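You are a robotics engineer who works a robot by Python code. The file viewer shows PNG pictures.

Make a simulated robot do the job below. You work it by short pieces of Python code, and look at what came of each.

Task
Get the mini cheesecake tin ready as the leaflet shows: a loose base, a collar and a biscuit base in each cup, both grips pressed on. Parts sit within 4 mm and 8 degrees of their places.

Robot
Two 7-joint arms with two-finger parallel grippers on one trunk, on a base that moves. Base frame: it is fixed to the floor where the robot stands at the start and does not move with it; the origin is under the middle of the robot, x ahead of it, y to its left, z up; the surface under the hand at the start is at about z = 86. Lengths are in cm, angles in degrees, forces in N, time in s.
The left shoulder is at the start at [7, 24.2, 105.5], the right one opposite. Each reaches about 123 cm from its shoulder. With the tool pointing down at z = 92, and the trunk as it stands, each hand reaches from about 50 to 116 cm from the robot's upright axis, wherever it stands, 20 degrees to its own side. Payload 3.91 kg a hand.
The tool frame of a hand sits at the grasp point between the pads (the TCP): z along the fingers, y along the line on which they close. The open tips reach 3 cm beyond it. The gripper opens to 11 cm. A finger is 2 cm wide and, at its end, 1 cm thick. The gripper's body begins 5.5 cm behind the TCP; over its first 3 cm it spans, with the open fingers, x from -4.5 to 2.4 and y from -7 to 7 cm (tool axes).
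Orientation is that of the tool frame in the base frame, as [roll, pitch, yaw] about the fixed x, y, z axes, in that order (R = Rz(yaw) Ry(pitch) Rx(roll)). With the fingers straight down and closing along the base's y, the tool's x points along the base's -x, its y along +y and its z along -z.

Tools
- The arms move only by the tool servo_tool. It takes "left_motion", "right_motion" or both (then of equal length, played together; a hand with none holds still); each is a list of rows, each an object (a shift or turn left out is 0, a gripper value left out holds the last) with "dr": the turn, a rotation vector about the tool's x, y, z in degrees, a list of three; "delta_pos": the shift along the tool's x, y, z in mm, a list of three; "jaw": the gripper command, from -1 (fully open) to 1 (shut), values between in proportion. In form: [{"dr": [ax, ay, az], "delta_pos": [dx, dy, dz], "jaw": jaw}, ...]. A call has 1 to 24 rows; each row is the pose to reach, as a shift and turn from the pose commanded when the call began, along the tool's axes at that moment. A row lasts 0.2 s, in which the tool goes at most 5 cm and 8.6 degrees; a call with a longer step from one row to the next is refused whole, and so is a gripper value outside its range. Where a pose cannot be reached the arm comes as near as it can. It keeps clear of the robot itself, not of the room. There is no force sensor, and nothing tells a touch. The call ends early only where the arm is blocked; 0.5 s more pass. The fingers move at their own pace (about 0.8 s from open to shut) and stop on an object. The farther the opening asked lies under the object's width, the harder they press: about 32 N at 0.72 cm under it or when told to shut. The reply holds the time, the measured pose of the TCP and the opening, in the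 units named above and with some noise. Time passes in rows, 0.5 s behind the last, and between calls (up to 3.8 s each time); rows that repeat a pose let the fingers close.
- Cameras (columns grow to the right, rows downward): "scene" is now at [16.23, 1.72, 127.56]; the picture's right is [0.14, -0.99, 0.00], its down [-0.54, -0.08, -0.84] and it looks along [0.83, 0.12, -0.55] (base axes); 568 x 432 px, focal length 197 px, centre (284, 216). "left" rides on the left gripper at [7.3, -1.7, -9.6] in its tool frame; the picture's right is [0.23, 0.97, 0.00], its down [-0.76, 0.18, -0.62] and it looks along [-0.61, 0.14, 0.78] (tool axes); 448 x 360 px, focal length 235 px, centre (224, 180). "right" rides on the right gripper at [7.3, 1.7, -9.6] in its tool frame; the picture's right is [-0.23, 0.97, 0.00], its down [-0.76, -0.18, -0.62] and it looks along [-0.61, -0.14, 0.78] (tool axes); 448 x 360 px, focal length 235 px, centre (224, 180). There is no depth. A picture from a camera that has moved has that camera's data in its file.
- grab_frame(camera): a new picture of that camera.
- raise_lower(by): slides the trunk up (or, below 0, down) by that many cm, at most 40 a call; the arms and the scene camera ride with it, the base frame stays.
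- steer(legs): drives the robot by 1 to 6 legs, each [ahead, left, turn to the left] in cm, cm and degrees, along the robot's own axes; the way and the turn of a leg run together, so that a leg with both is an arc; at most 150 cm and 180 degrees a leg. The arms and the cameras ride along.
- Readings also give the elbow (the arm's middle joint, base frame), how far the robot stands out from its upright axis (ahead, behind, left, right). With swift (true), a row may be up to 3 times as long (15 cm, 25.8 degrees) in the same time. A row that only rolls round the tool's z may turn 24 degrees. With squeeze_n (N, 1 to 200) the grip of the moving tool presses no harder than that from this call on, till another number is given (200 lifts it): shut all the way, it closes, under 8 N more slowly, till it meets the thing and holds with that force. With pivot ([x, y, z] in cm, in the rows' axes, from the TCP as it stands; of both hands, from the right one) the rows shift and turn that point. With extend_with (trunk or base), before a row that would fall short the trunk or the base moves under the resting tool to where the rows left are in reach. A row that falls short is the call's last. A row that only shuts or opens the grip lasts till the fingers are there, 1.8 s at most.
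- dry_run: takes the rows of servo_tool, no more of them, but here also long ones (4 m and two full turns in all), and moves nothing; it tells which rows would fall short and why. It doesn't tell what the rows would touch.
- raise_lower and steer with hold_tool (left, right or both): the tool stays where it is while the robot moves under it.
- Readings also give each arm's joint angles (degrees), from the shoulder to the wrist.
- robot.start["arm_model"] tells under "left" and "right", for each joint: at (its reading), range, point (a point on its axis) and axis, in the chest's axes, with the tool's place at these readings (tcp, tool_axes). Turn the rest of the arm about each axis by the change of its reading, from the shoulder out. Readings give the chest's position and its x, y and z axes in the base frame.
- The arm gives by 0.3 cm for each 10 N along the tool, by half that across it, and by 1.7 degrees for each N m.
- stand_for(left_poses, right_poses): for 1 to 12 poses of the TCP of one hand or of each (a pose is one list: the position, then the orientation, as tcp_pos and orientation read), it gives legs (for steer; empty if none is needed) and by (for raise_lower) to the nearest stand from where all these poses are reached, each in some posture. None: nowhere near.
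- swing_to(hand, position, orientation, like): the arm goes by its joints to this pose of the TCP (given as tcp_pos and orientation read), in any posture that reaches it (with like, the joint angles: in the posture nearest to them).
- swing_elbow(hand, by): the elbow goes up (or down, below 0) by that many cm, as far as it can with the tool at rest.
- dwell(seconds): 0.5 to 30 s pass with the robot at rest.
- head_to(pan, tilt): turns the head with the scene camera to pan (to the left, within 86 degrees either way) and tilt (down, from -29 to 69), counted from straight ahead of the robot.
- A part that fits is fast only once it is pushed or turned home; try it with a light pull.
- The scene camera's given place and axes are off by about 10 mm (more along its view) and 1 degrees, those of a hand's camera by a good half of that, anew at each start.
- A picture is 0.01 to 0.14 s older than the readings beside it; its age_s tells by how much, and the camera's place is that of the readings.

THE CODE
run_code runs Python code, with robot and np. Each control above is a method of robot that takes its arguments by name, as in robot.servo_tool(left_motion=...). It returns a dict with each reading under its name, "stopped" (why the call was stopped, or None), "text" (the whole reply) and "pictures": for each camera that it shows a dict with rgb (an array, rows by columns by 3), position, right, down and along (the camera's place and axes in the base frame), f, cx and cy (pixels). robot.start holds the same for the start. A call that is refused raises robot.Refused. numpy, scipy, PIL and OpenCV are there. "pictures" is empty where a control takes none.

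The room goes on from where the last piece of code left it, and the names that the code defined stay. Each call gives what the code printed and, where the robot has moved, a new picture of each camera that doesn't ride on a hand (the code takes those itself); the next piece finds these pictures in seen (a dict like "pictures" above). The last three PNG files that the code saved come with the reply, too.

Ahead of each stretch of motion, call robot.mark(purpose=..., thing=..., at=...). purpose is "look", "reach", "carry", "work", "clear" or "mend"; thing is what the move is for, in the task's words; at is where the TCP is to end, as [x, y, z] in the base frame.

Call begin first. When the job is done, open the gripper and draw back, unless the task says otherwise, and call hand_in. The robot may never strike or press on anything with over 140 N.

Request:
begin()

```text
The code runs in /workdir/runs/start0.
time_s: 0.0
left_tcp_pos: [73.85, 50.8, 117.28]
left_orientation: [-180.0, 0.0, -179.9]
left_opening: 11.01
left_joint angles: [108.3, 63.5, -80.0, 92.3, 99.8, -115.5, 31.8]
left_elbow: [32.56, 70.77, 114.5]
right_tcp_pos: [62.77, -12.96, 120.01]
right_orientation: [-179.8, -0.1, 180.0]
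right_opening: 11.02
right_joint angles: [103.3, 39.6, -66.4, 110.7, -67.7, 115.2, -101.7]
right_elbow: [49.59, -56.04, 117.17]
trunk travel left (down, up): [-50.0, 44.0]
robot x, y, heading: [0.18, -0.15, -0.2]
stands out: [80.5, 27.0, 79.7, 65.0]
chest position: [1.04, 0.23, 105.4]
chest axes: [[1.0, 0.0, -0.0091], [0.0, 1.0, -0.002], [0.0091, 0.002, 1.0]]
head pan, tilt: [8.3, 32.8]
at 0 s; pictures: scene
```

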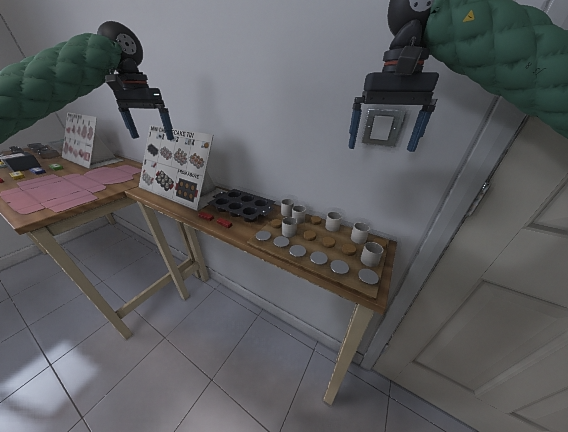

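```python
from PIL import Image
import json
print({k:v for k,v in robot.start.items() if k not in('pictures','text')})
def sv(p,name,s=2,crop=None):
    im=Image.fromarray(np.asarray(p['rgb']).astype(np.uint8))
    if crop: im=im.crop(crop)
    im=im.resize((int(im.width*s),int(im.height*s)),Image.LANCZOS); im.save(name)
P={}
for c in ['scene','left','right']:
    r=robot.grab_frame(camera=c); P[c]=r['pictures'][c]
    print(c,{k:v for k,v in P[c].items() if k!='rgb'})
sv(P['scene'],'s.png',5,(120,110,410,320)); sv(P['left'],'l.png',2.5); sv(P['right'],'r.png',2.5)
```

```text
{'stopped': None, 'time_s': 0.0, 'left_tcp_pos': [73.85, 50.8, 117.28], 'left_orientation': [-180.0, 0.0, -179.9], 'left_opening': 11.01, 'left_joint angles': [108.3, 63.5, -80.0, 92.3, 99.8, -115.5, 31.8], 'left_elbow': [32.56, 70.77, 114.5], 'right_tcp_pos': [62.77, -12.96, 120.01], 'right_orientation': [-179.8, -0.1, 180.0], 'right_opening': 11.02, 'right_joint angles': [103.3, 39.6, -66.4, 110.7, -67.7, 115.2, -101.7], 'right_elbow': [49.59, -56.04, 117.17], 'trunk travel left (down, up)': [-50.0, 44.0], 'robot x, y, heading': [0.18, -0.15, -0.2], 'stands out': [80.5, 27.0, 79.7, 65.0], 'chest position': [1.04, 0.23, 105.4], 'chest axes': [[1.0, 0.0, -0.0091], [0.0, 1.0, -0.002], [0.0091, 0.002, 1.0]], 'head pan, tilt': [8.3, 32.8], 'arm_model': {'left': {'at': [108.34, 63.48, -80.04, 92.32, 99.8, -115.46, 31.76], 'range': [[-66.0, 170.0], [-23.0, 147.0], [-147.0, 147.0], [2.0, 144.0], [-164.0, 164.0], [-115.0, 115.0], [-172.0, 172.0]], 'point': [[6.04, 15.38, 0.16], [6.04, 24.04, 0.18], [12.9, 38.55, 2.55], [31.79, 70.78, 9.74], [45.62, 66.41, 17.4], [71.42, 50.23, 32.38], [71.52, 50.25, 26.89]], 'axis': [[0.0, -1.0, -0.002], [-0.3233, -0.0019, 0.9463], [-0.4226, -0.8945, -0.1462], [0.4648, -0.0755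, -0.8822], [-0.7603, 0.4766, -0.4413], [-0.5263, -0.8502, -0.0116], [-0.0169, -0.0031, 0.9999]], 'slides': [False, False, False, False, False, False, False], 'tcp': [71.75, 50.29, 13.39], 'tool_axes': [[-0.9999, 0.0001, -0.0169], [0.0001, 1.0, 0.0031], [0.0169, 0.0031, -0.9999]]}, 'right': {'at': [103.28, 39.64, -66.4, 110.74, -67.65, 115.17, -101.74], 'range': [[-66.0, 170.0], [-23.0, 147.0], [-147.0, 147.0], [2.0, 144.0], [-164.0, 164.0], [-115.0, 115.0], [-172.0, 172.0]], 'point': [[6.04, -15.8, 0.1], [6.04, -24.46, 0.08], [18.18, -34.82, 3.04], [48.24, -56.36, 11.91], [54.29, -43.52, 20.12], [60.29, -13.47, 34.74], [60.38, -13.46, 29.24]], 'axis': [[0.0, -1.0, -0.002], [0.2385, 0.0019, -0.9711], [0.7479, -0.6383, 0.1824], [-0.4665, -0.31, 0.8284], [0.1768, 0.885, 0.4307], [-0.9789, 0.2035, -0.0162], [0.0171, 0.0027, -0.9998]], 'slides': [False, False, False, False, False, False, False], 'tcp': [60.61, -13.42, 15.74], 'tool_axes': [[-0.9999, 0.0, -0.0171], [0.0, 1.0, 0.0027], [0.0171, 0.0027, -0.9998]]}}}
scene {'position': array([ 16.23,   1.72, 127.56]), 'right': array([ 1.438e-01, -9.896e-01,  7.000e-04]), 'down': array([-0.5441, -0.0796, -0.8352]), 'along': array([ 0.8266,  0.1197, -0.5499]), 'f': 197.0, 'cx': 284.0, 'cy': 216.0, 'age_s': 0.044}
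left {'position': array([ 66.58,  49.11, 126.85]), 'right': array([-2.275e-01,  9.738e-01, -1.000e-04]), 'down': array([0.7632, 0.1784, 0.6211]), 'along': array([ 0.6047,  0.1412, -0.7838]), 'f': 235.3, 'cx': 224.0, 'cy': 180.0, 'age_s': 0.034}
right {'position': array([ 55.49, -11.07, 129.62]), 'right': array([ 0.228 ,  0.9736, -0.0029]), 'down': array([ 0.7624, -0.1766,  0.6225]), 'along': array([ 0.6057, -0.1441, -0.7826]), 'f': 235.3, 'cx': 224.0, 'cy': 180.0, 'age_s': 0.02}
at 0 s; pictures: s.png, l.png, r.png
```

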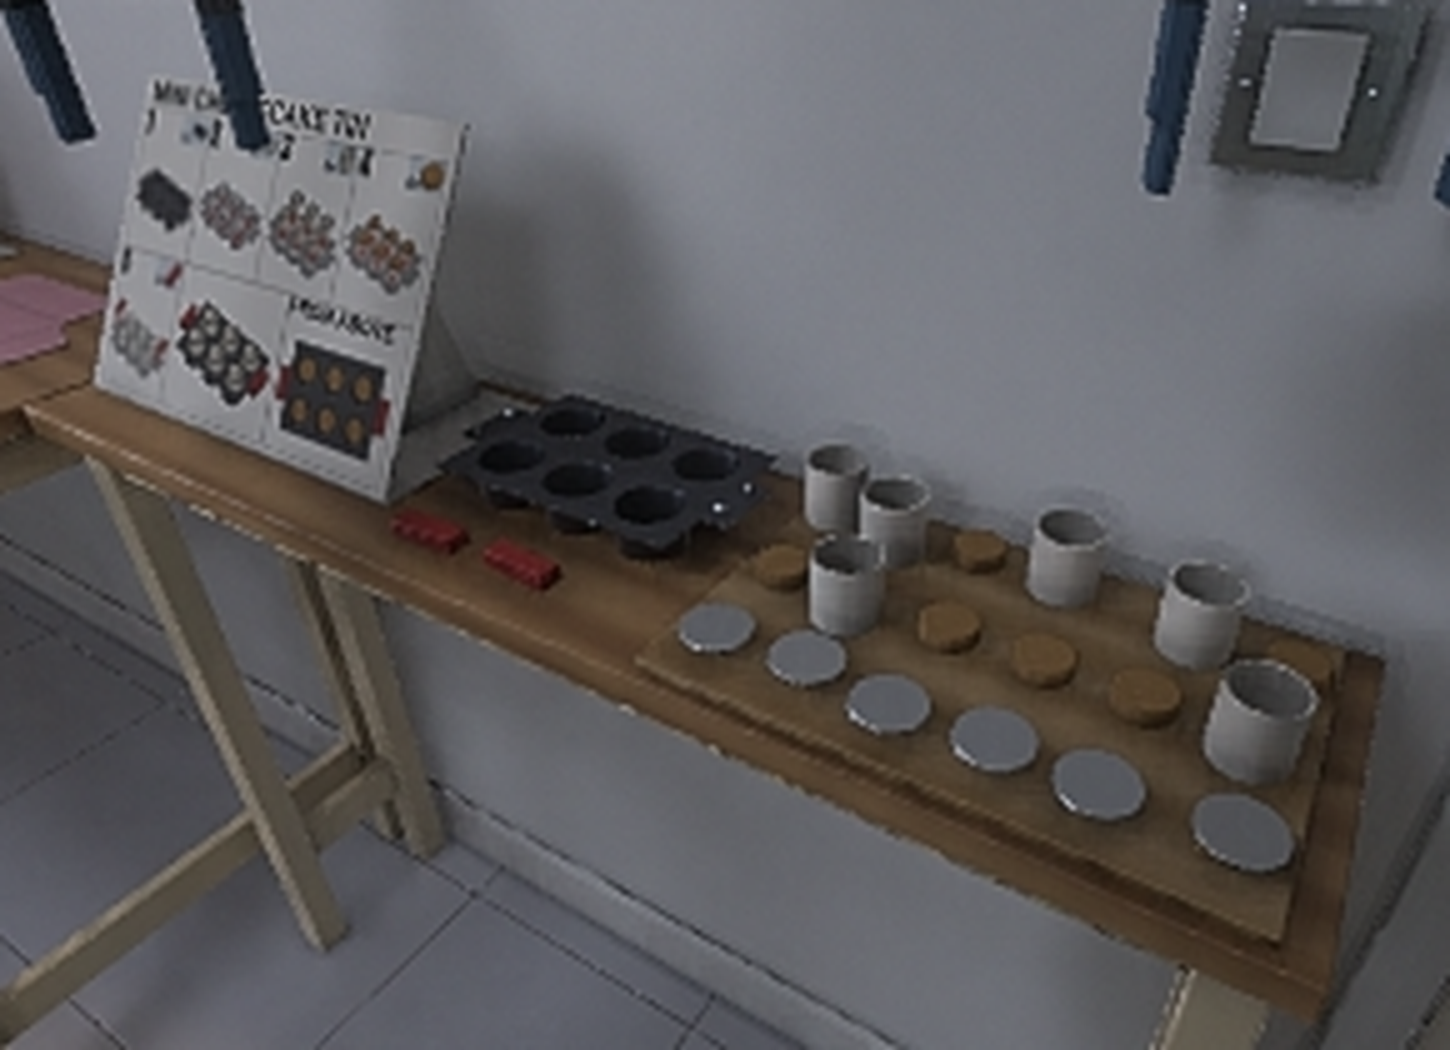

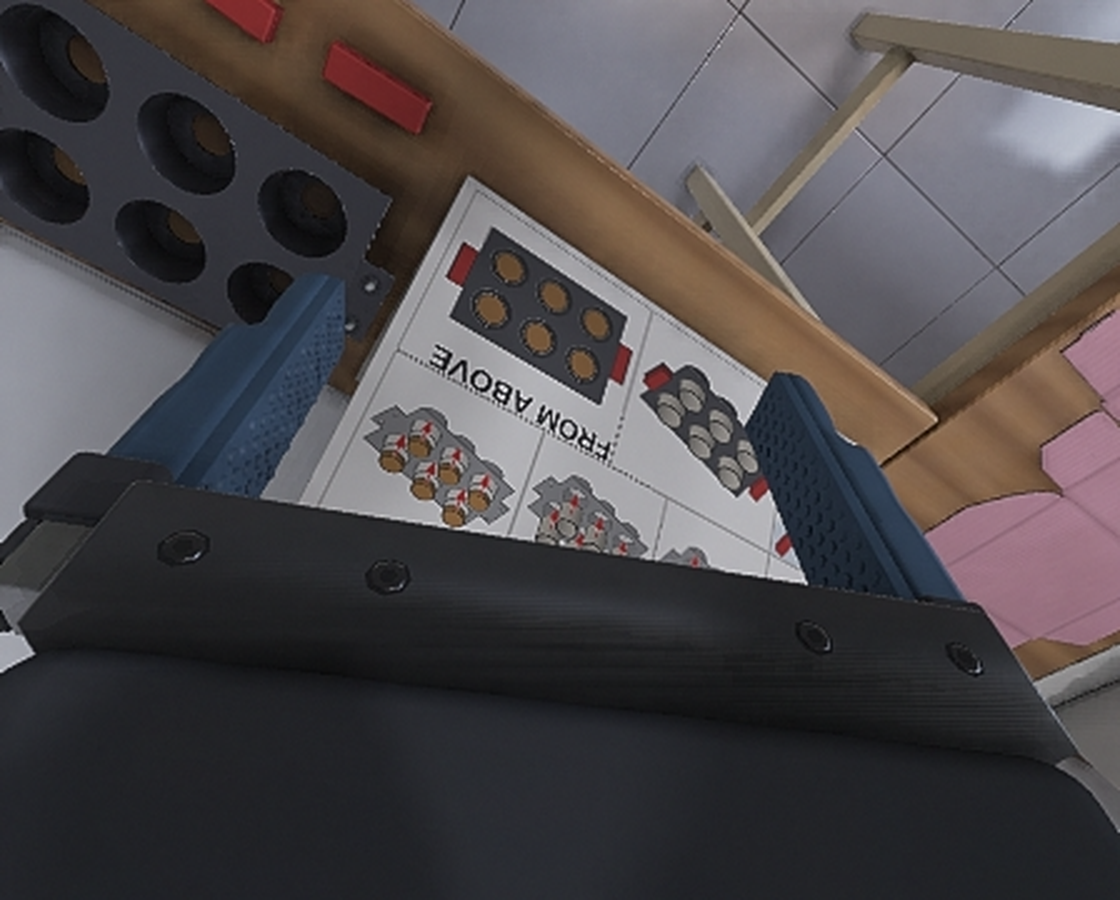

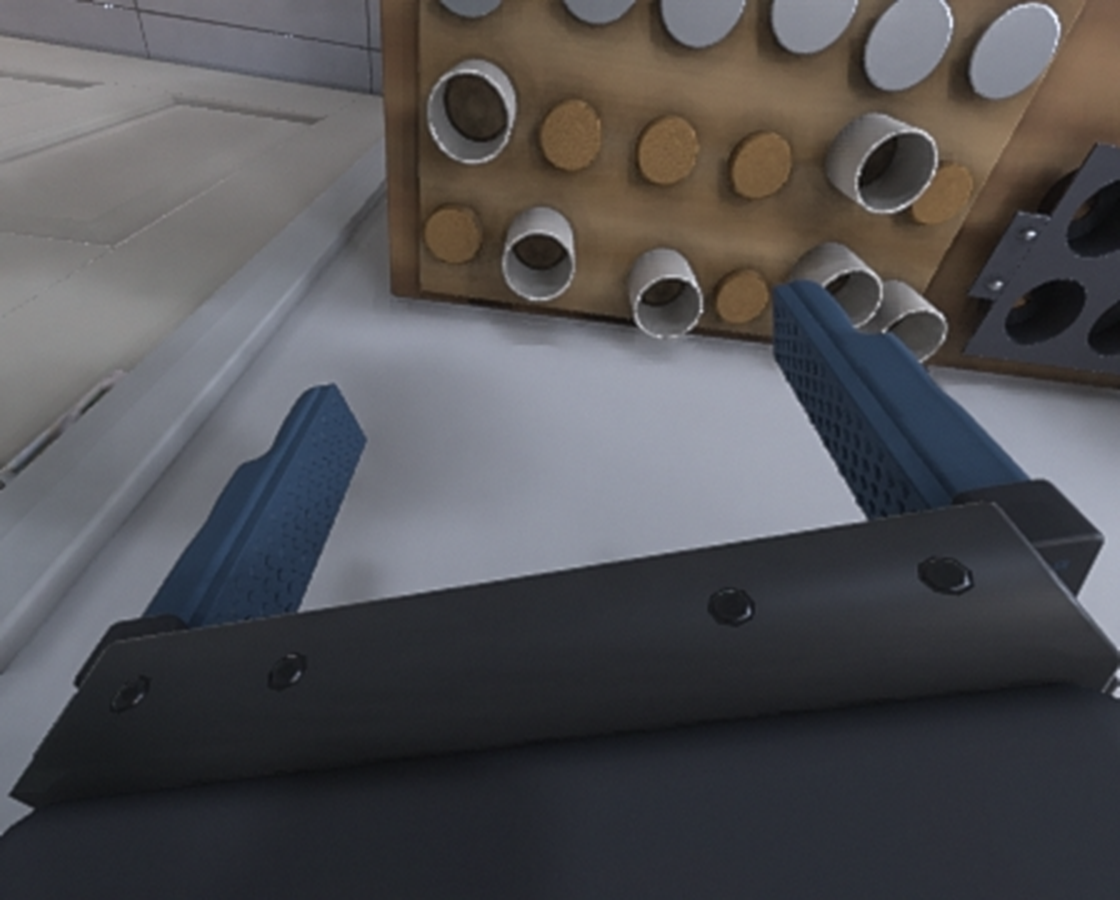

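```python
import cv2
from scipy.spatial.transform import Rotation as Rot
def grab(c,n=1):
    ps=[robot.grab_frame(camera=c)['pictures'][c] for i in range(n)]
    p=dict(ps[-1]); p['rgb']=np.mean([np.asarray(q['rgb'],float) for q in ps],0)
    for k in ['position','right','down','along']: p[k]=np.mean([np.asarray(q[k],float) for q in ps],0)
    return p
def ray(p,u,v):
    d=np.array(p['along'])+np.array(p['right'])*(u-p['cx'])/p['f']+np.array(p['down'])*(v-p['cy'])/p['f']
    return d/np.linalg.norm(d)
def hit(p,u,v,z):
    d=ray(p,u,v); o=np.array(p['position']); return o+d*(z-o[2])/d[2]
def proj(p,X):
    X=np.asarray(X,float)-np.array(p['position'])
    a=X@np.array(p['along'])
    return np.stack([p['cx']+p['f']*(X@np.array(p['right']))/a,p['cy']+p['f']*(X@np.array(p['down']))/a],-1)
def tri(obs):
    A=np.zeros((3,3));b=np.zeros(3)
    for p,u,v in obs:
        d=ray(p,u,v);M=np.eye(3)-np.outer(d,d);A+=M;b+=M@np.array(p['position'])
    X=np.linalg.solve(A,b)
    return X,[np.round(proj(p,X)-[u,v],1) for p,u,v in obs]
def sv(p,name,s=2,crop=None,gain=1.0,rot=0,gamma=1.0):
    a=np.clip(255*(np.clip(np.asarray(p['rgb'],float)*gain,0,255)/255)**gamma,0,255).astype(np.uint8)
    im=Image.fromarray(a)
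    if crop: im=im.crop(crop)
    im=im.resize((int(im.width*s),int(im.height*s)),Image.BICUBIC)
    if rot: im=im.rotate(rot,expand=True)
    im.save(name)
P0={c:grab(c,8) for c in ['scene','left','right']}
sv(P0['scene'],'s.png',12,(130,115,230,220),1.5)
sv(P0['left'],'l.png',5,(120,50,340,250),1.4,180)
sv(P0['left'],'l2.png',7,(0,0,190,160),1.4,180,0.7)
```

```text
at 0 s; pictures: s.png, l.png, l2.png
```

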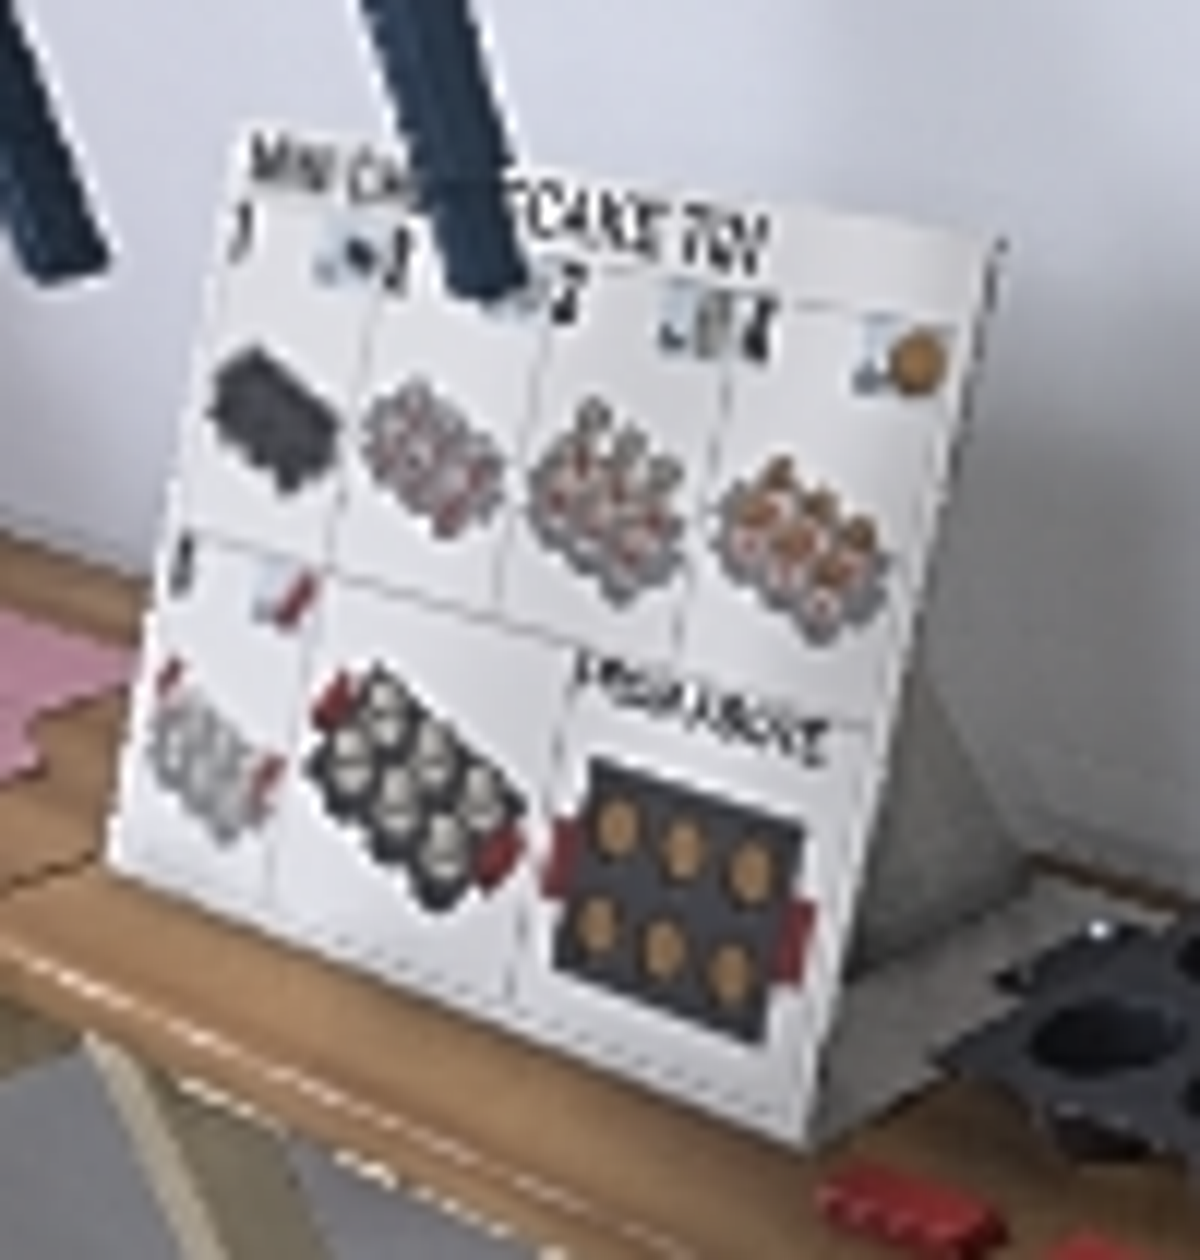

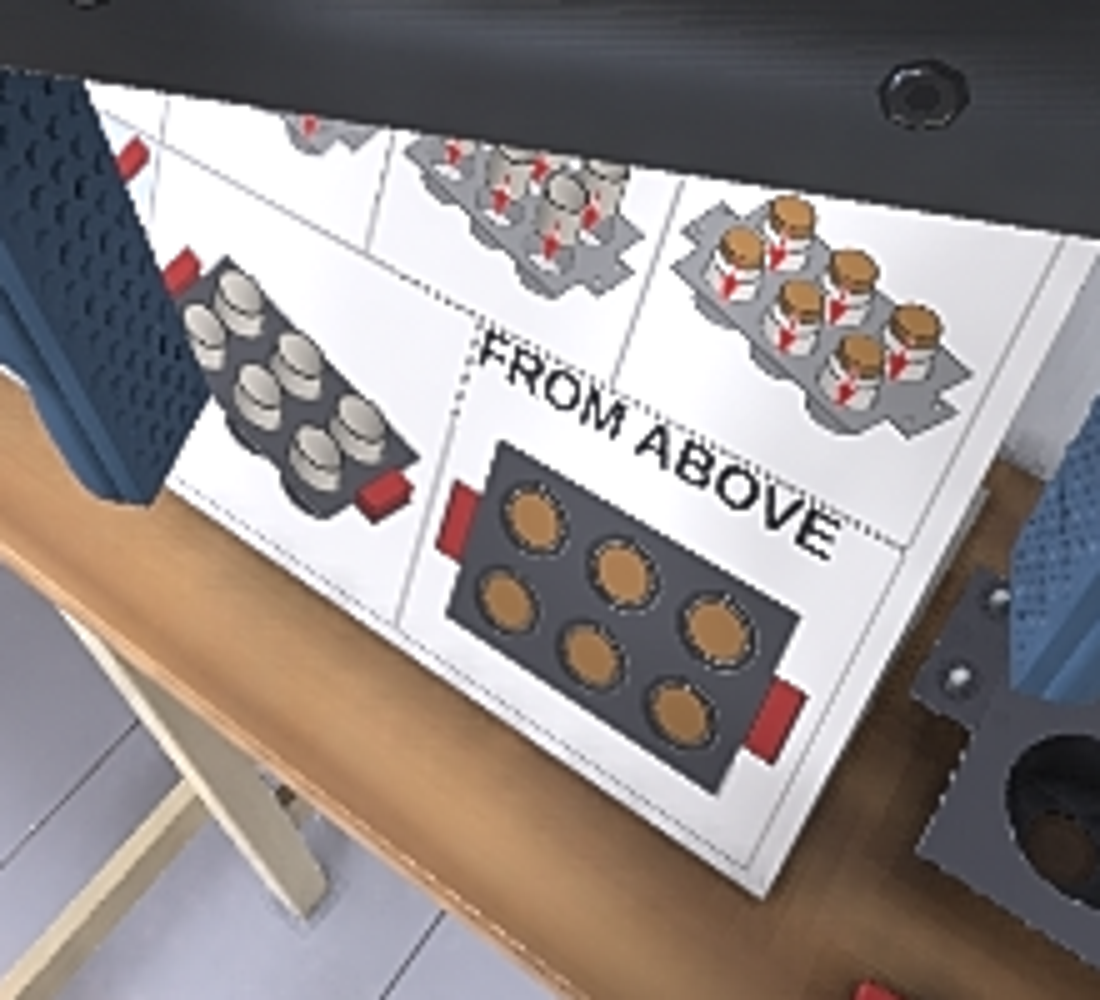

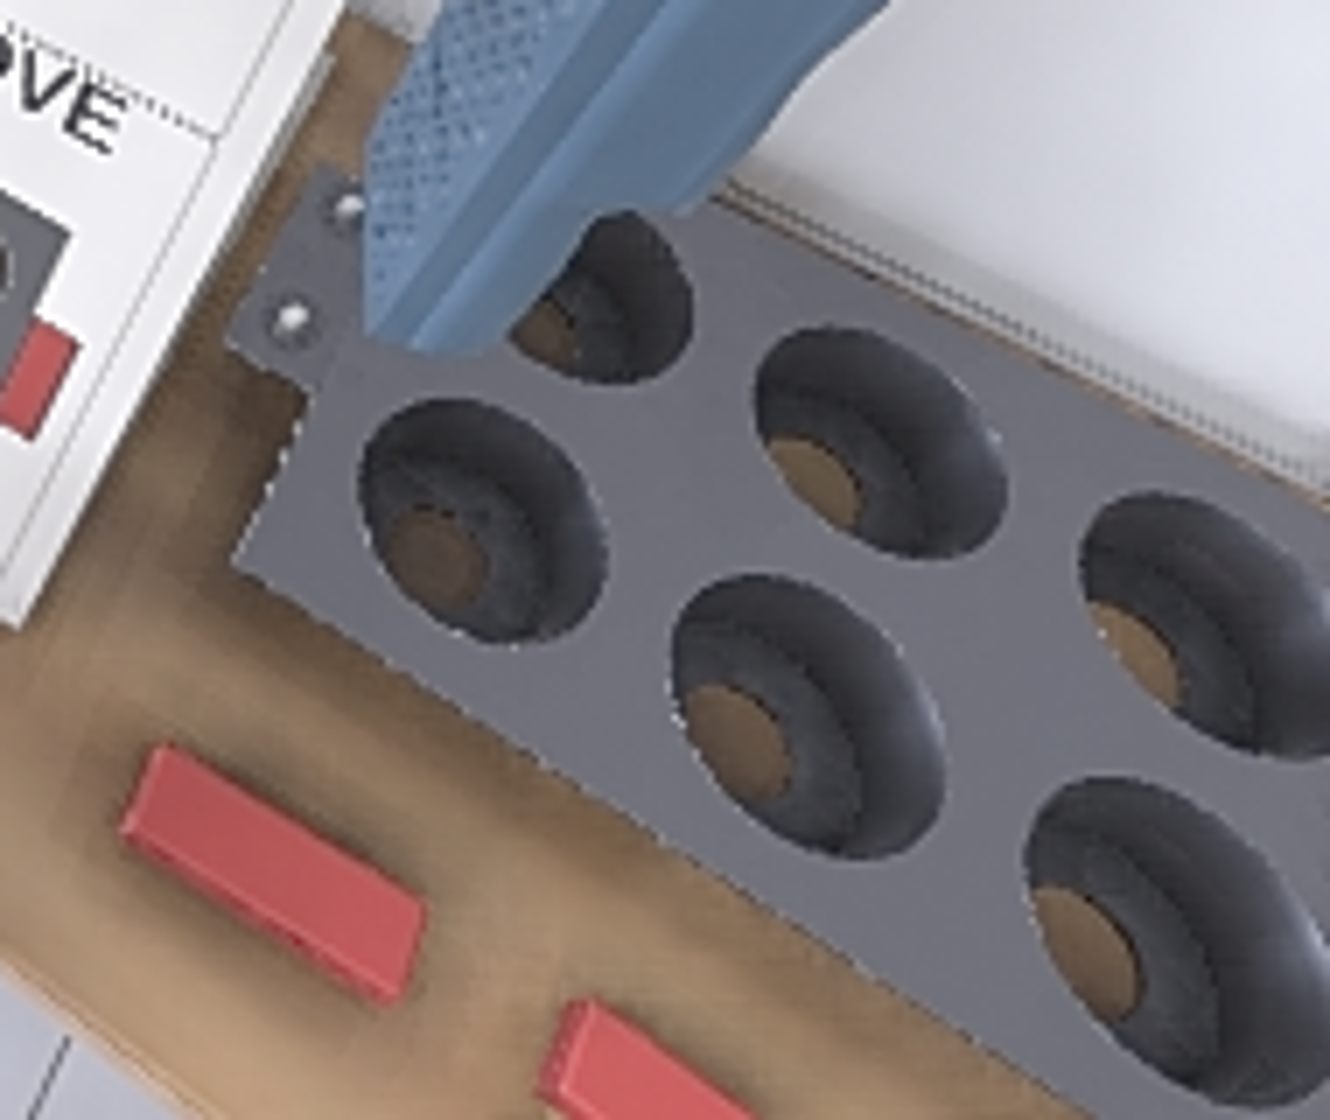

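```python
def top(p,z,x0,x1,y0,y1,s=10,gain=1.3,gamma=0.85,grid=5,name=None):
    # image up = +x, image left = +y
    xs=x1-(np.arange(int((x1-x0)*s))+.5)/s; ys=y1-(np.arange(int((y1-y0)*s))+.5)/s
    X,Y=np.meshgrid(xs,ys,indexing='ij')
    uv=proj(p,np.stack([X,Y,np.full_like(X,z)],-1)).astype(np.float32)
    a=cv2.remap(np.asarray(p['rgb'],np.float32),uv[...,0]-.5,uv[...,1]-.5,cv2.INTER_CUBIC)
    a=np.clip(255*(np.clip(a*gain,0,255)/255)**gamma,0,255).astype(np.uint8).copy()
    if grid:
        for x in np.arange(np.ceil(x0/grid)*grid,x1,grid):
            r=int((x1-x)*s); a[r:r+1,::3]=(0,255,0); cv2.putText(a,'%g'%x,(2,r-2),0,.45,(255,255,0),1)
        for y in np.arange(np.ceil(y0/grid)*grid,y1,grid):
            c=int((y1-y)*s); a[::3,c:c+1]=(0,255,0); cv2.putText(a,'%g'%y,(c+2,12),0,.45,(255,255,0),1)
    if name: Image.fromarray(a).save(name)
    return a
top(P0['scene'],86,35,100,-35,75,13,name='s.png')
top(P0['right'],86,35,100,-35,75,13,name='r.png')
top(P0['left'],86,35,100,-35,75,13,name='l.png');
```

```text
at 0 s; pictures: s.png, r.png, l.png
```

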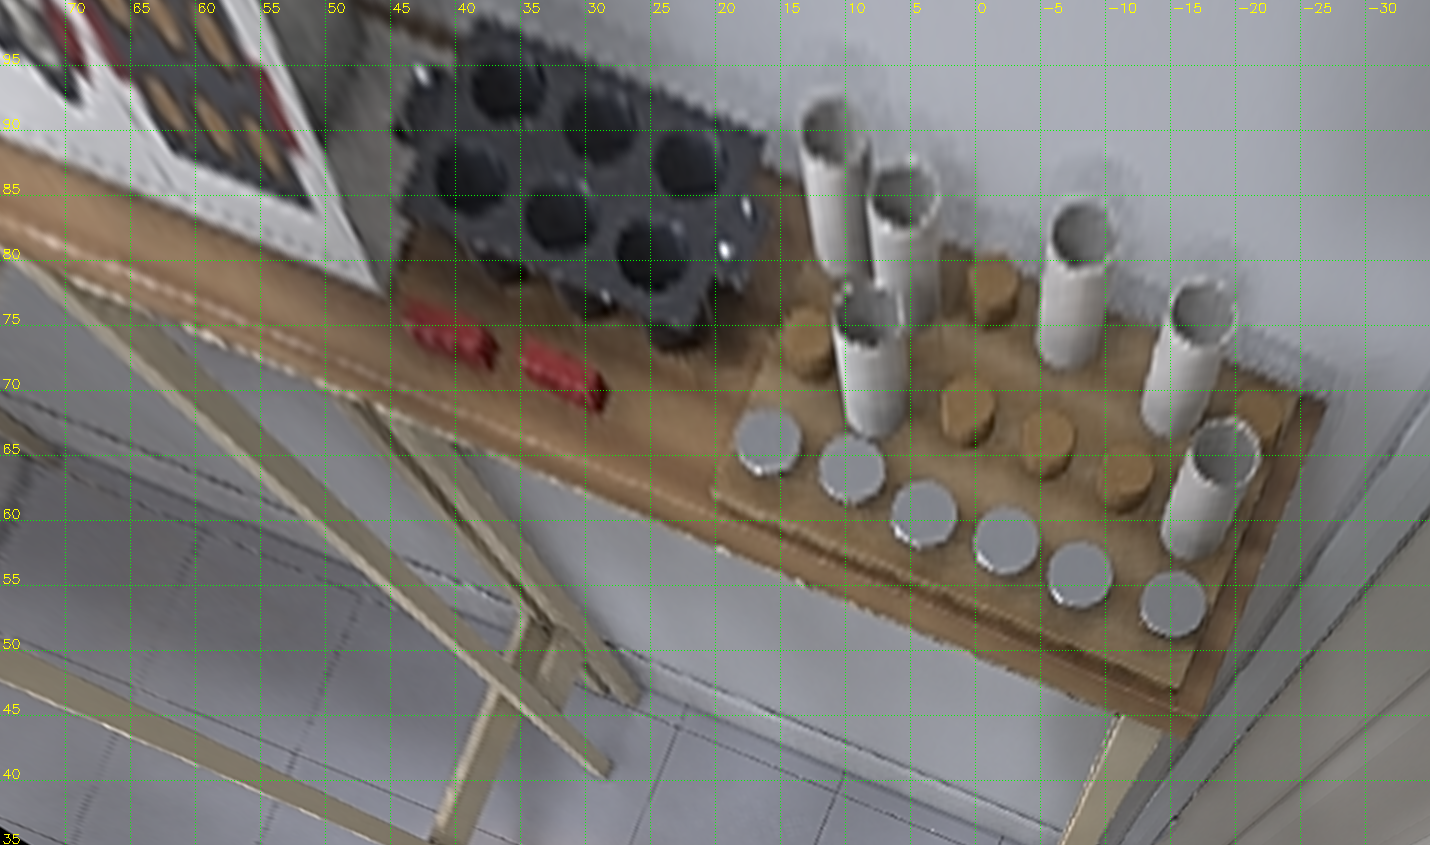

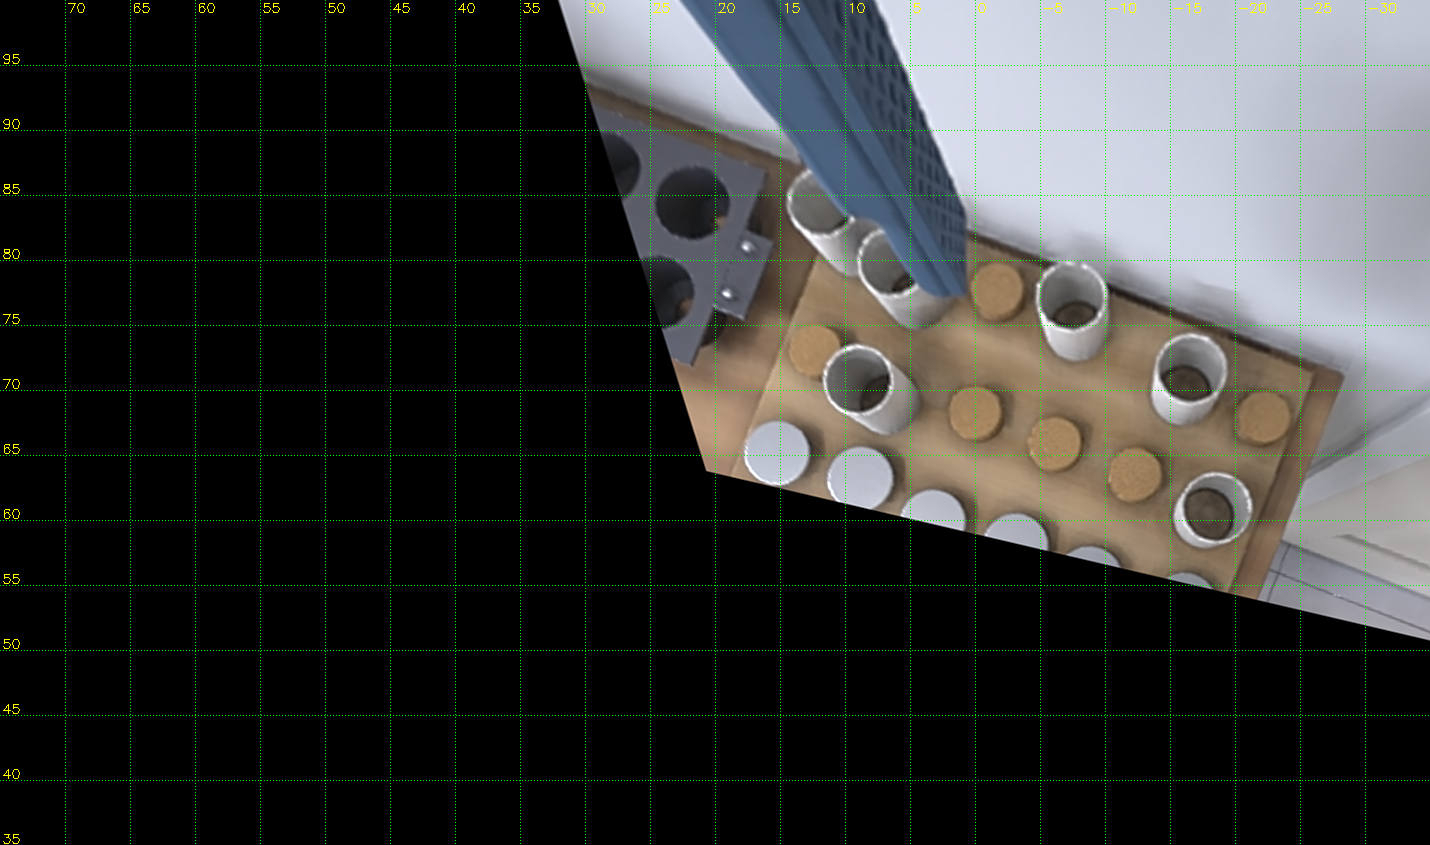

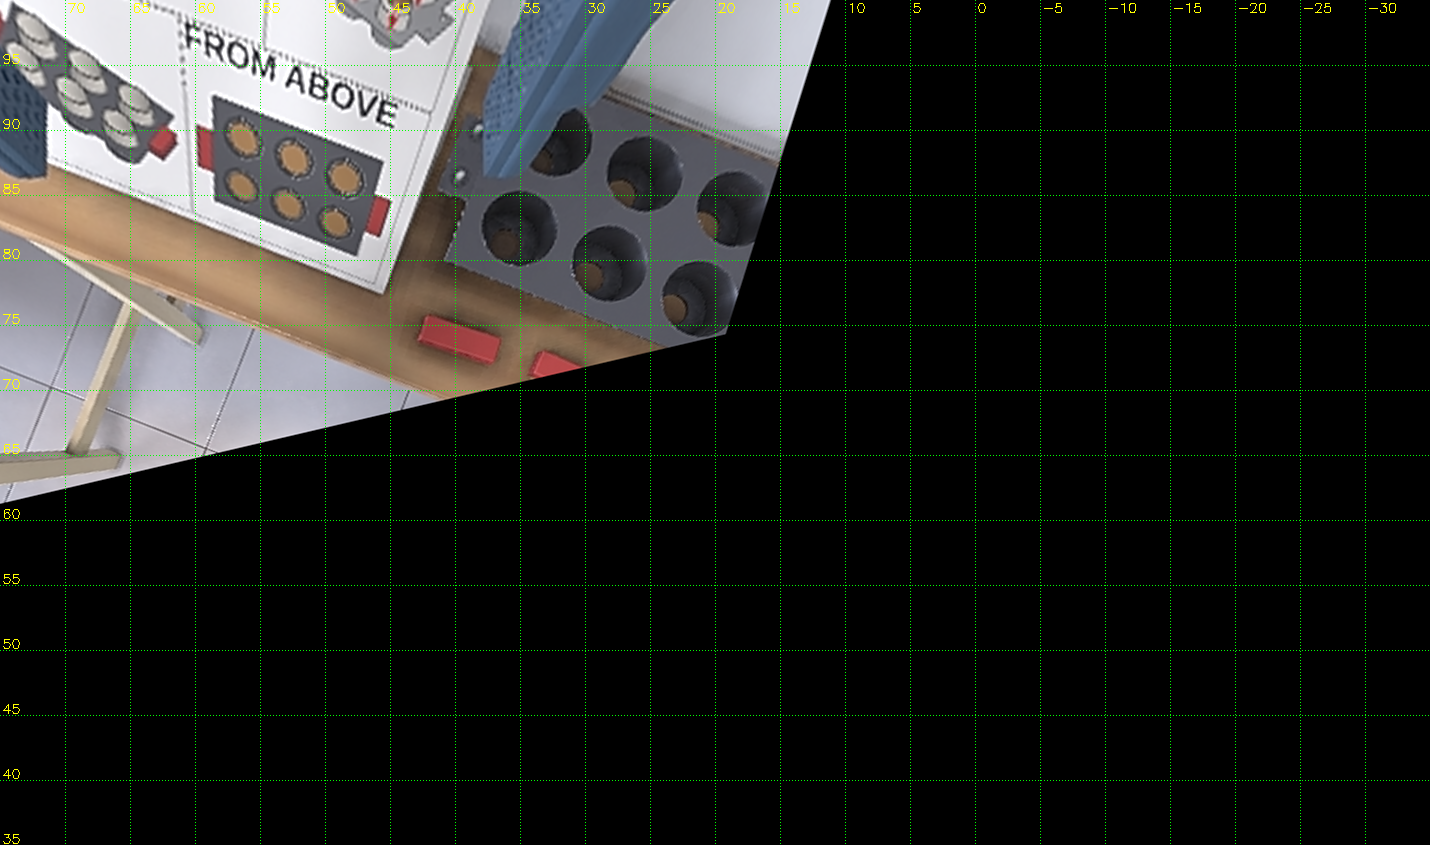

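```python
def svg(p,name,s,crop,gain=1.5,gamma=0.8,step=10,pts=None):
    a=np.clip(255*(np.clip(np.asarray(p['rgb'],float)*gain,0,255)/255)**gamma,0,255).astype(np.uint8)
    im=Image.fromarray(a).crop(crop); im=im.resize((int(im.width*s),int(im.height*s)),Image.BICUBIC); a=np.array(im)
    if step:
        for u in range(int(np.ceil(crop[0]/step)*step),crop[2],step):
            c=int((u-crop[0])*s); a[:8,c]=(0,255,0); a[-8:,c]=(0,255,0); cv2.putText(a,str(u),(c+2,20),0,.4,(255,255,0),1)
        for v in range(int(np.ceil(crop[1]/step)*step),crop[3],step):
            c=int((v-crop[1])*s); a[c,:8]=(0,255,0); a[c,-8:]=(0,255,0); cv2.putText(a,str(v),(10,c+4),0,.4,(255,255,0),1)
    if pts is not None:
        for q in pts:
            col=(0,255,0) if len(q)<3 else q[2]
            if np.isfinite(q[0]) and abs(q[0])<5000 and abs(q[1])<5000: cv2.circle(a,(int((q[0]-crop[0])*s),int((q[1]-crop[1])*s)),1,col,-1)
    Image.fromarray(a).save(name); return a
svg(P0['scene'],'s.png',4,(180,60,480,380),step=20)
svg(P0['right'],'r.png',4.5,(140,0,448,170),step=20)
svg(P0['scene'],'s2.png',8,(180,170,340,270),step=10);
```

```text
at 0 s; pictures: s.png, r.png, s2.png
```

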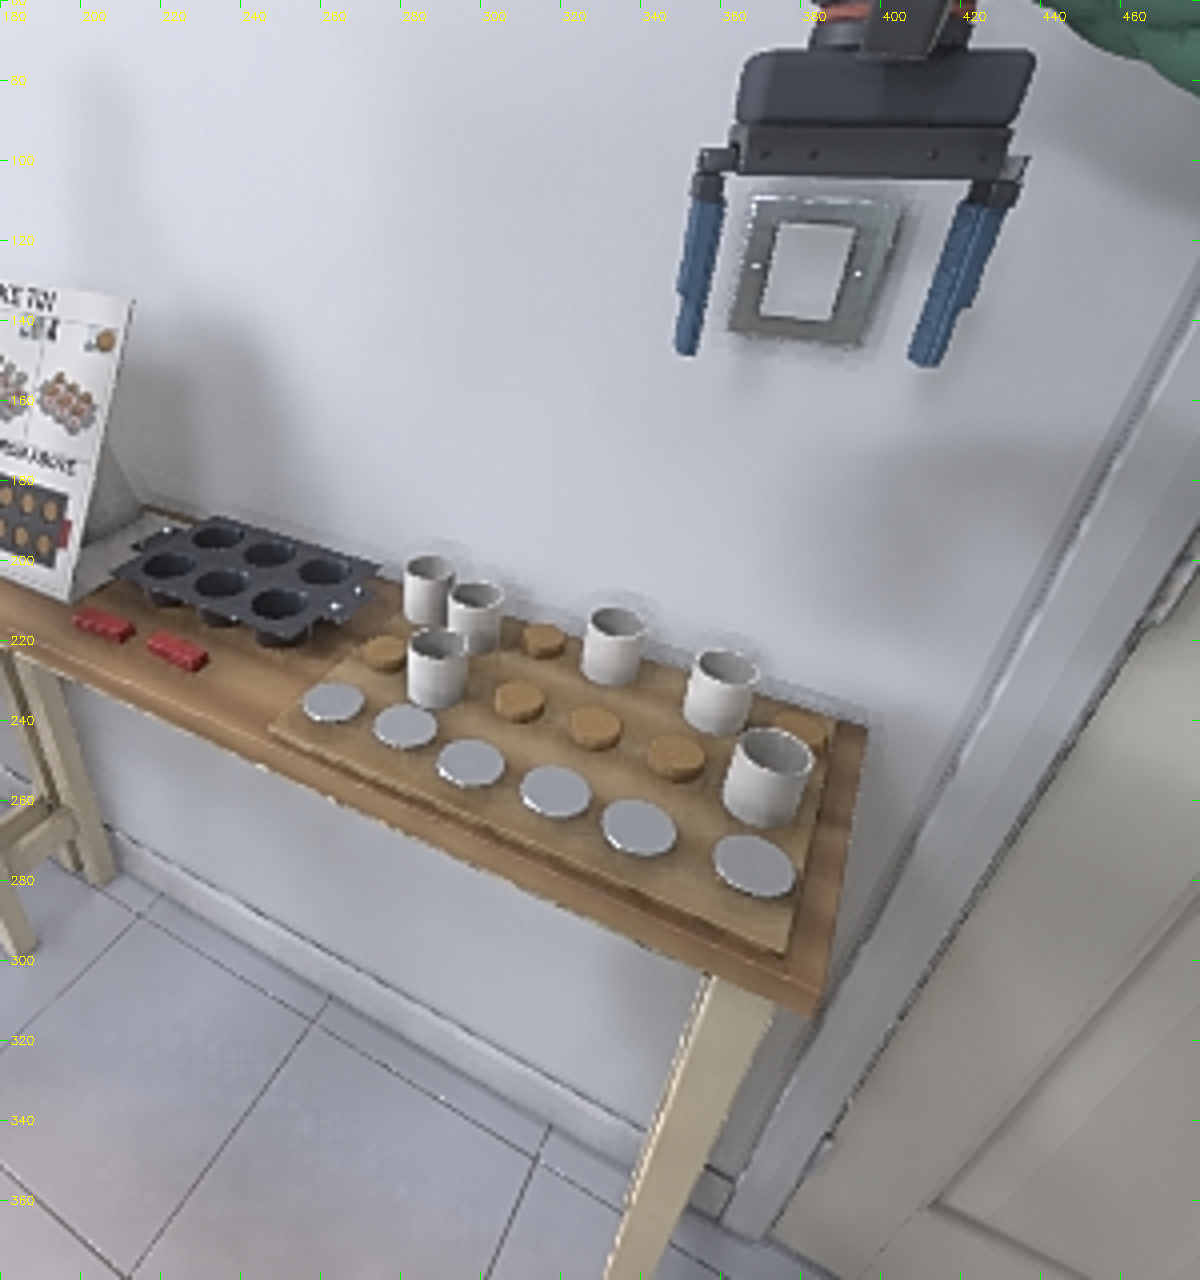

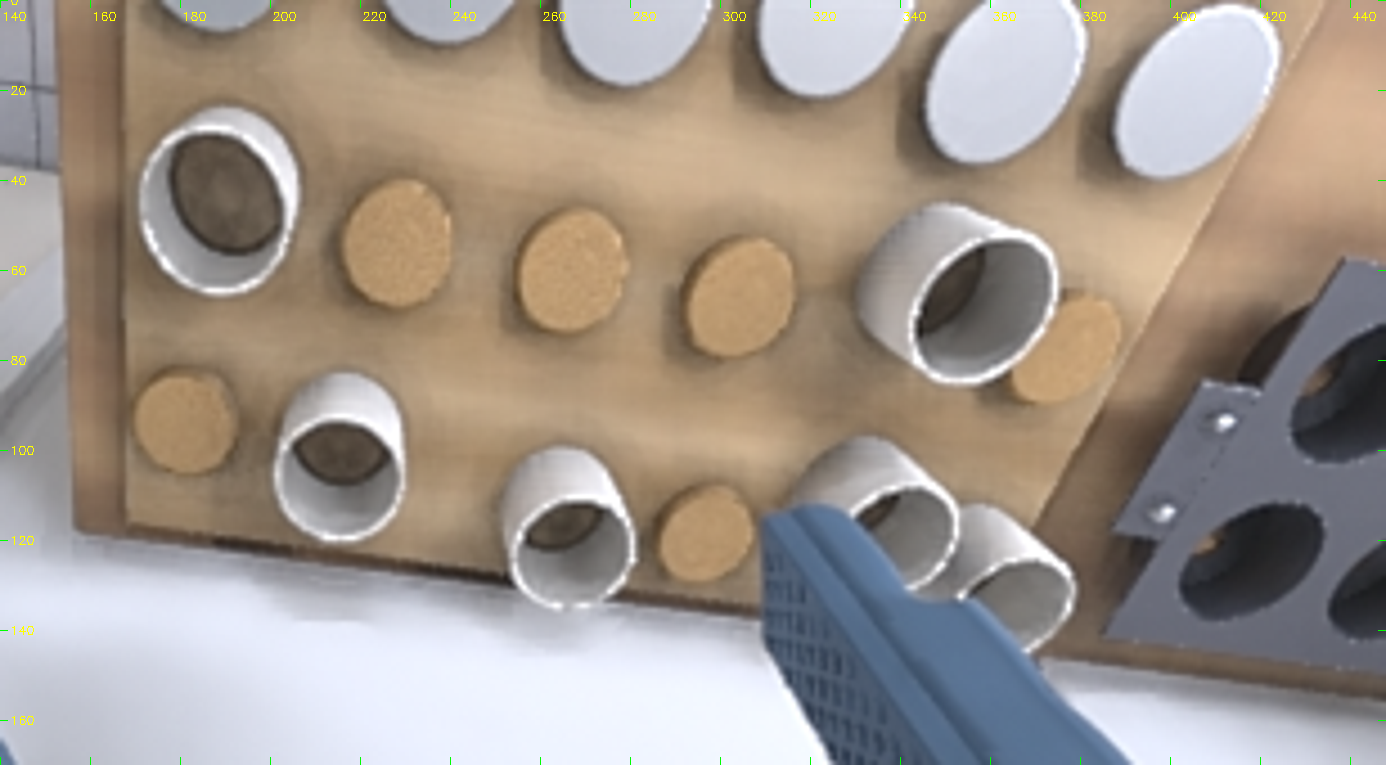

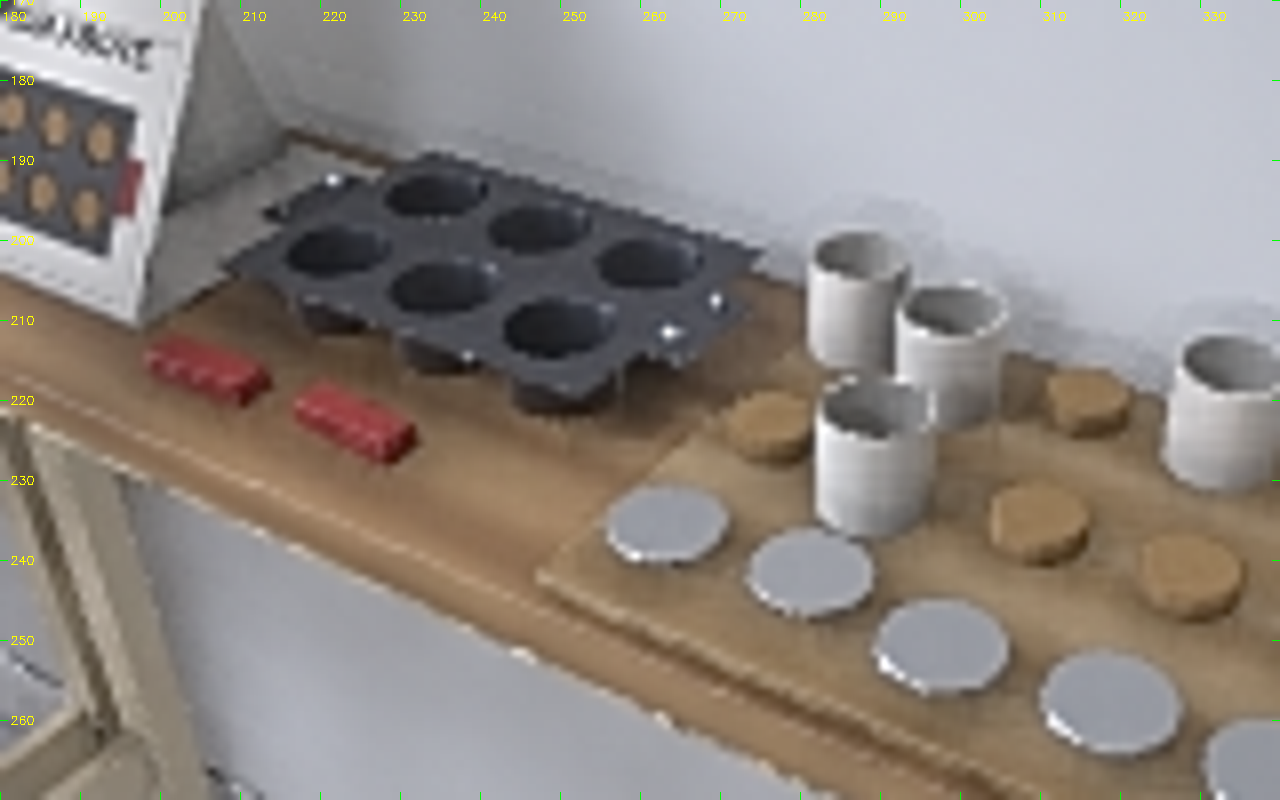

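```python
S,Rr,L=P0['scene'],P0['right'],P0['left']
np.set_printoptions(precision=2,suppress=True,linewidth=160)
s1=lambda x,y:(S,180+x/4,60+y/4); s2=lambda x,y:(S,180+x/8,170+y/8); r1=lambda x,y:(Rr,140+x/4.5,y/4.5)
l2=lambda x,y:(L,190-x/7,160-y/7)
for nm,o in dict(stud1=[s2(669,331),r1(1224,422)],stud2=[s2(716,300),r1(1163,514)],
  disc1=[s2(668,521),r1(1197,92)],disc2=[s2(811,570),r1(1005,75)],
  bis1=[s2(1039,513),r1(740,297)],bis2=[s2(1191,566),r1(573,270)],
  col1=[s2(875,404),r1(983,310)],col2=[s1(773,750),r1(216,210)],col3=[s1(725,665),r1(340,480)],
  tabcorner=[s1(868,728),r1(75,530)],boardcorner=[s1(836,718),r1(126,523)],
  tincornerBR=[s2(767,257),r1(1103,636)],tincornerFR=[s2(563,397),r1(1343,259)],
  tinFL=[s2(220,268),l2(232,565)],cupFL=[s2(337,250),l2(484,520)],cupFM=[s2(443,287),l2(808,717)],leaf=[s2(138,326),l2(18,630)],
  grip=[s2(206,360),l2(277,868)]).items():
    print(nm,*tri(o))
for q in [(165,893),(330,996),(550,1125),(720,1218)]: print('floor',hit(*s1(*q),0))
```

```text
stud1 [76.3  17.73 88.6 ] [array([0.9, 0.8]), array([2.9, 0.6])]
stud2 [79.86 16.32 88.35] [array([0.7, 0.6]), array([2.1, 0.6])]
disc1 [65.04 15.27 86.7 ] [array([0.9, 0.7]), array([2.8, 0.3])]
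disc2 [63.11  9.01 86.51] [array([1. , 0.7]), array([2.8, 0.3])]
bis1 [68.12  0.22 86.48] [array([1. , 0.6]), array([2.3, 0.3])]
bis2 [65.75 -5.84 86.44] [array([1. , 0.4]), array([1.9, 0.2])]
col1 [69.3   7.32 90.43] [array([0.9, 0.6]), array([2.5, 0.4])]
col2 [ 60.44 -17.44  89.98] [array([1.5, 0.3]), array([2.6, 0.2])]
col3 [ 70.15 -15.8   90.08] [array([1. , 0.2]), array([1.8, 0.1])]
tabcorner [ 72.02 -29.1   83.61] [array([0.9, 0.1]), array([ 1.3, -0. ])]
boardcorner [ 71.96 -26.36  84.4 ] [array([1.1, 0.1]), array([1.6, 0. ])]
tincornerBR [85.55 15.04 87.84] [array([0.2, 0.2]), array([0.6, 0.2])]
tincornerFR [71.54 21.34 87.6 ] [array([1.3, 1.2]), array([4.7, 0.6])]
tinFL [79.   41.39 88.81] [array([ 0., -0.]), array([ 0. , -0.1])]
cupFL [81.1  36.11 89.13] [array([ 0.1, -0.1]), array([ 0.3, -0.2])]
cupFM [78.57 29.68 89.01] [array([ 0.1, -0.1]), array([ 0.3, -0.3])]
leaf [77.34 45.55 86.07] [array([-0.,  0.]), array([-0.1,  0. ])]
grip [73.68 39.83 86.99] [array([ 0.2, -0.1]), array([ 0.3, -0.3])]
floor [107.11  63.99   0.  ]
floor [91.08 27.4   0.  ]
floor [75.85 -9.99  0.  ]
floor [ 67.28 -33.12   0.  ]
at 0 s; pictures: none, as the robot has not moved
```

```python
R0=np.diag([-1.,1,-1])
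def rpy2R(o): return Rot.from_euler('xyz',o,degrees=True).as_matrix()
def shot(c,n=6):
    rs=[robot.grab_frame(camera=c) for i in range(n)]
    ps=[r['pictures'][c] for r in rs]
    p=dict(ps[-1]); p['rgb']=np.mean([np.asarray(q['rgb'],float) for q in ps],0); p['cam']=c
    for k in ['position','right','down','along']: p[k]=np.mean([np.asarray(q[k],float) for q in ps],0)
    p['raw']=rs
    return p
q=shot('right',4)
print([k for k in q['raw'][0]]); print(q['raw'][0]['text'])
for r in q['raw']: print(r.get('right_tcp_pos'),r.get('right_orientation'),r['pictures']['right']['position'],np.round(r['pictures']['right']['along'],4).tolist())
def toolpts(side,pts):
    return np.array(robot.start[side+'_tcp_pos'])+np.array(pts)@rpy2R(robot.start[side+'_orientation']).T
pts=[[x,y*s,z] for x in(-1,1) for y in(5.5,6.5) for s in(-1,1) for z in np.arange(-5,3.1,.5)]
svg(Rr,'r.png',3.2,(0,80,448,360),step=20,pts=proj(Rr,toolpts('right',pts)))
svg(L,'l.png',3.2,(0,80,448,360),step=20,pts=proj(L,toolpts('left',pts)))
pts+=[[x,y,z] for x in(-4.5,2.4) for y in(-7,-6,0,6,7) for z in np.arange(-14,-5.4,.5)]
svg(S,'s.png',7,(320,0,480,165),step=20,pts=proj(S,toolpts('right',pts)));
```

```text
['stopped', 'text', 'taken', 'pictures']
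taken
None None [ 55.49 -11.07 129.62] [0.6057, -0.1441, -0.7826]
None None [ 55.49 -11.07 129.62] [0.6057, -0.1441, -0.7826]
None None [ 55.49 -11.07 129.62] [0.6057, -0.1441, -0.7826]
None None [ 55.49 -11.07 129.62] [0.6057, -0.1441, -0.7826]
at 0 s; pictures: r.png, l.png, s.png
```

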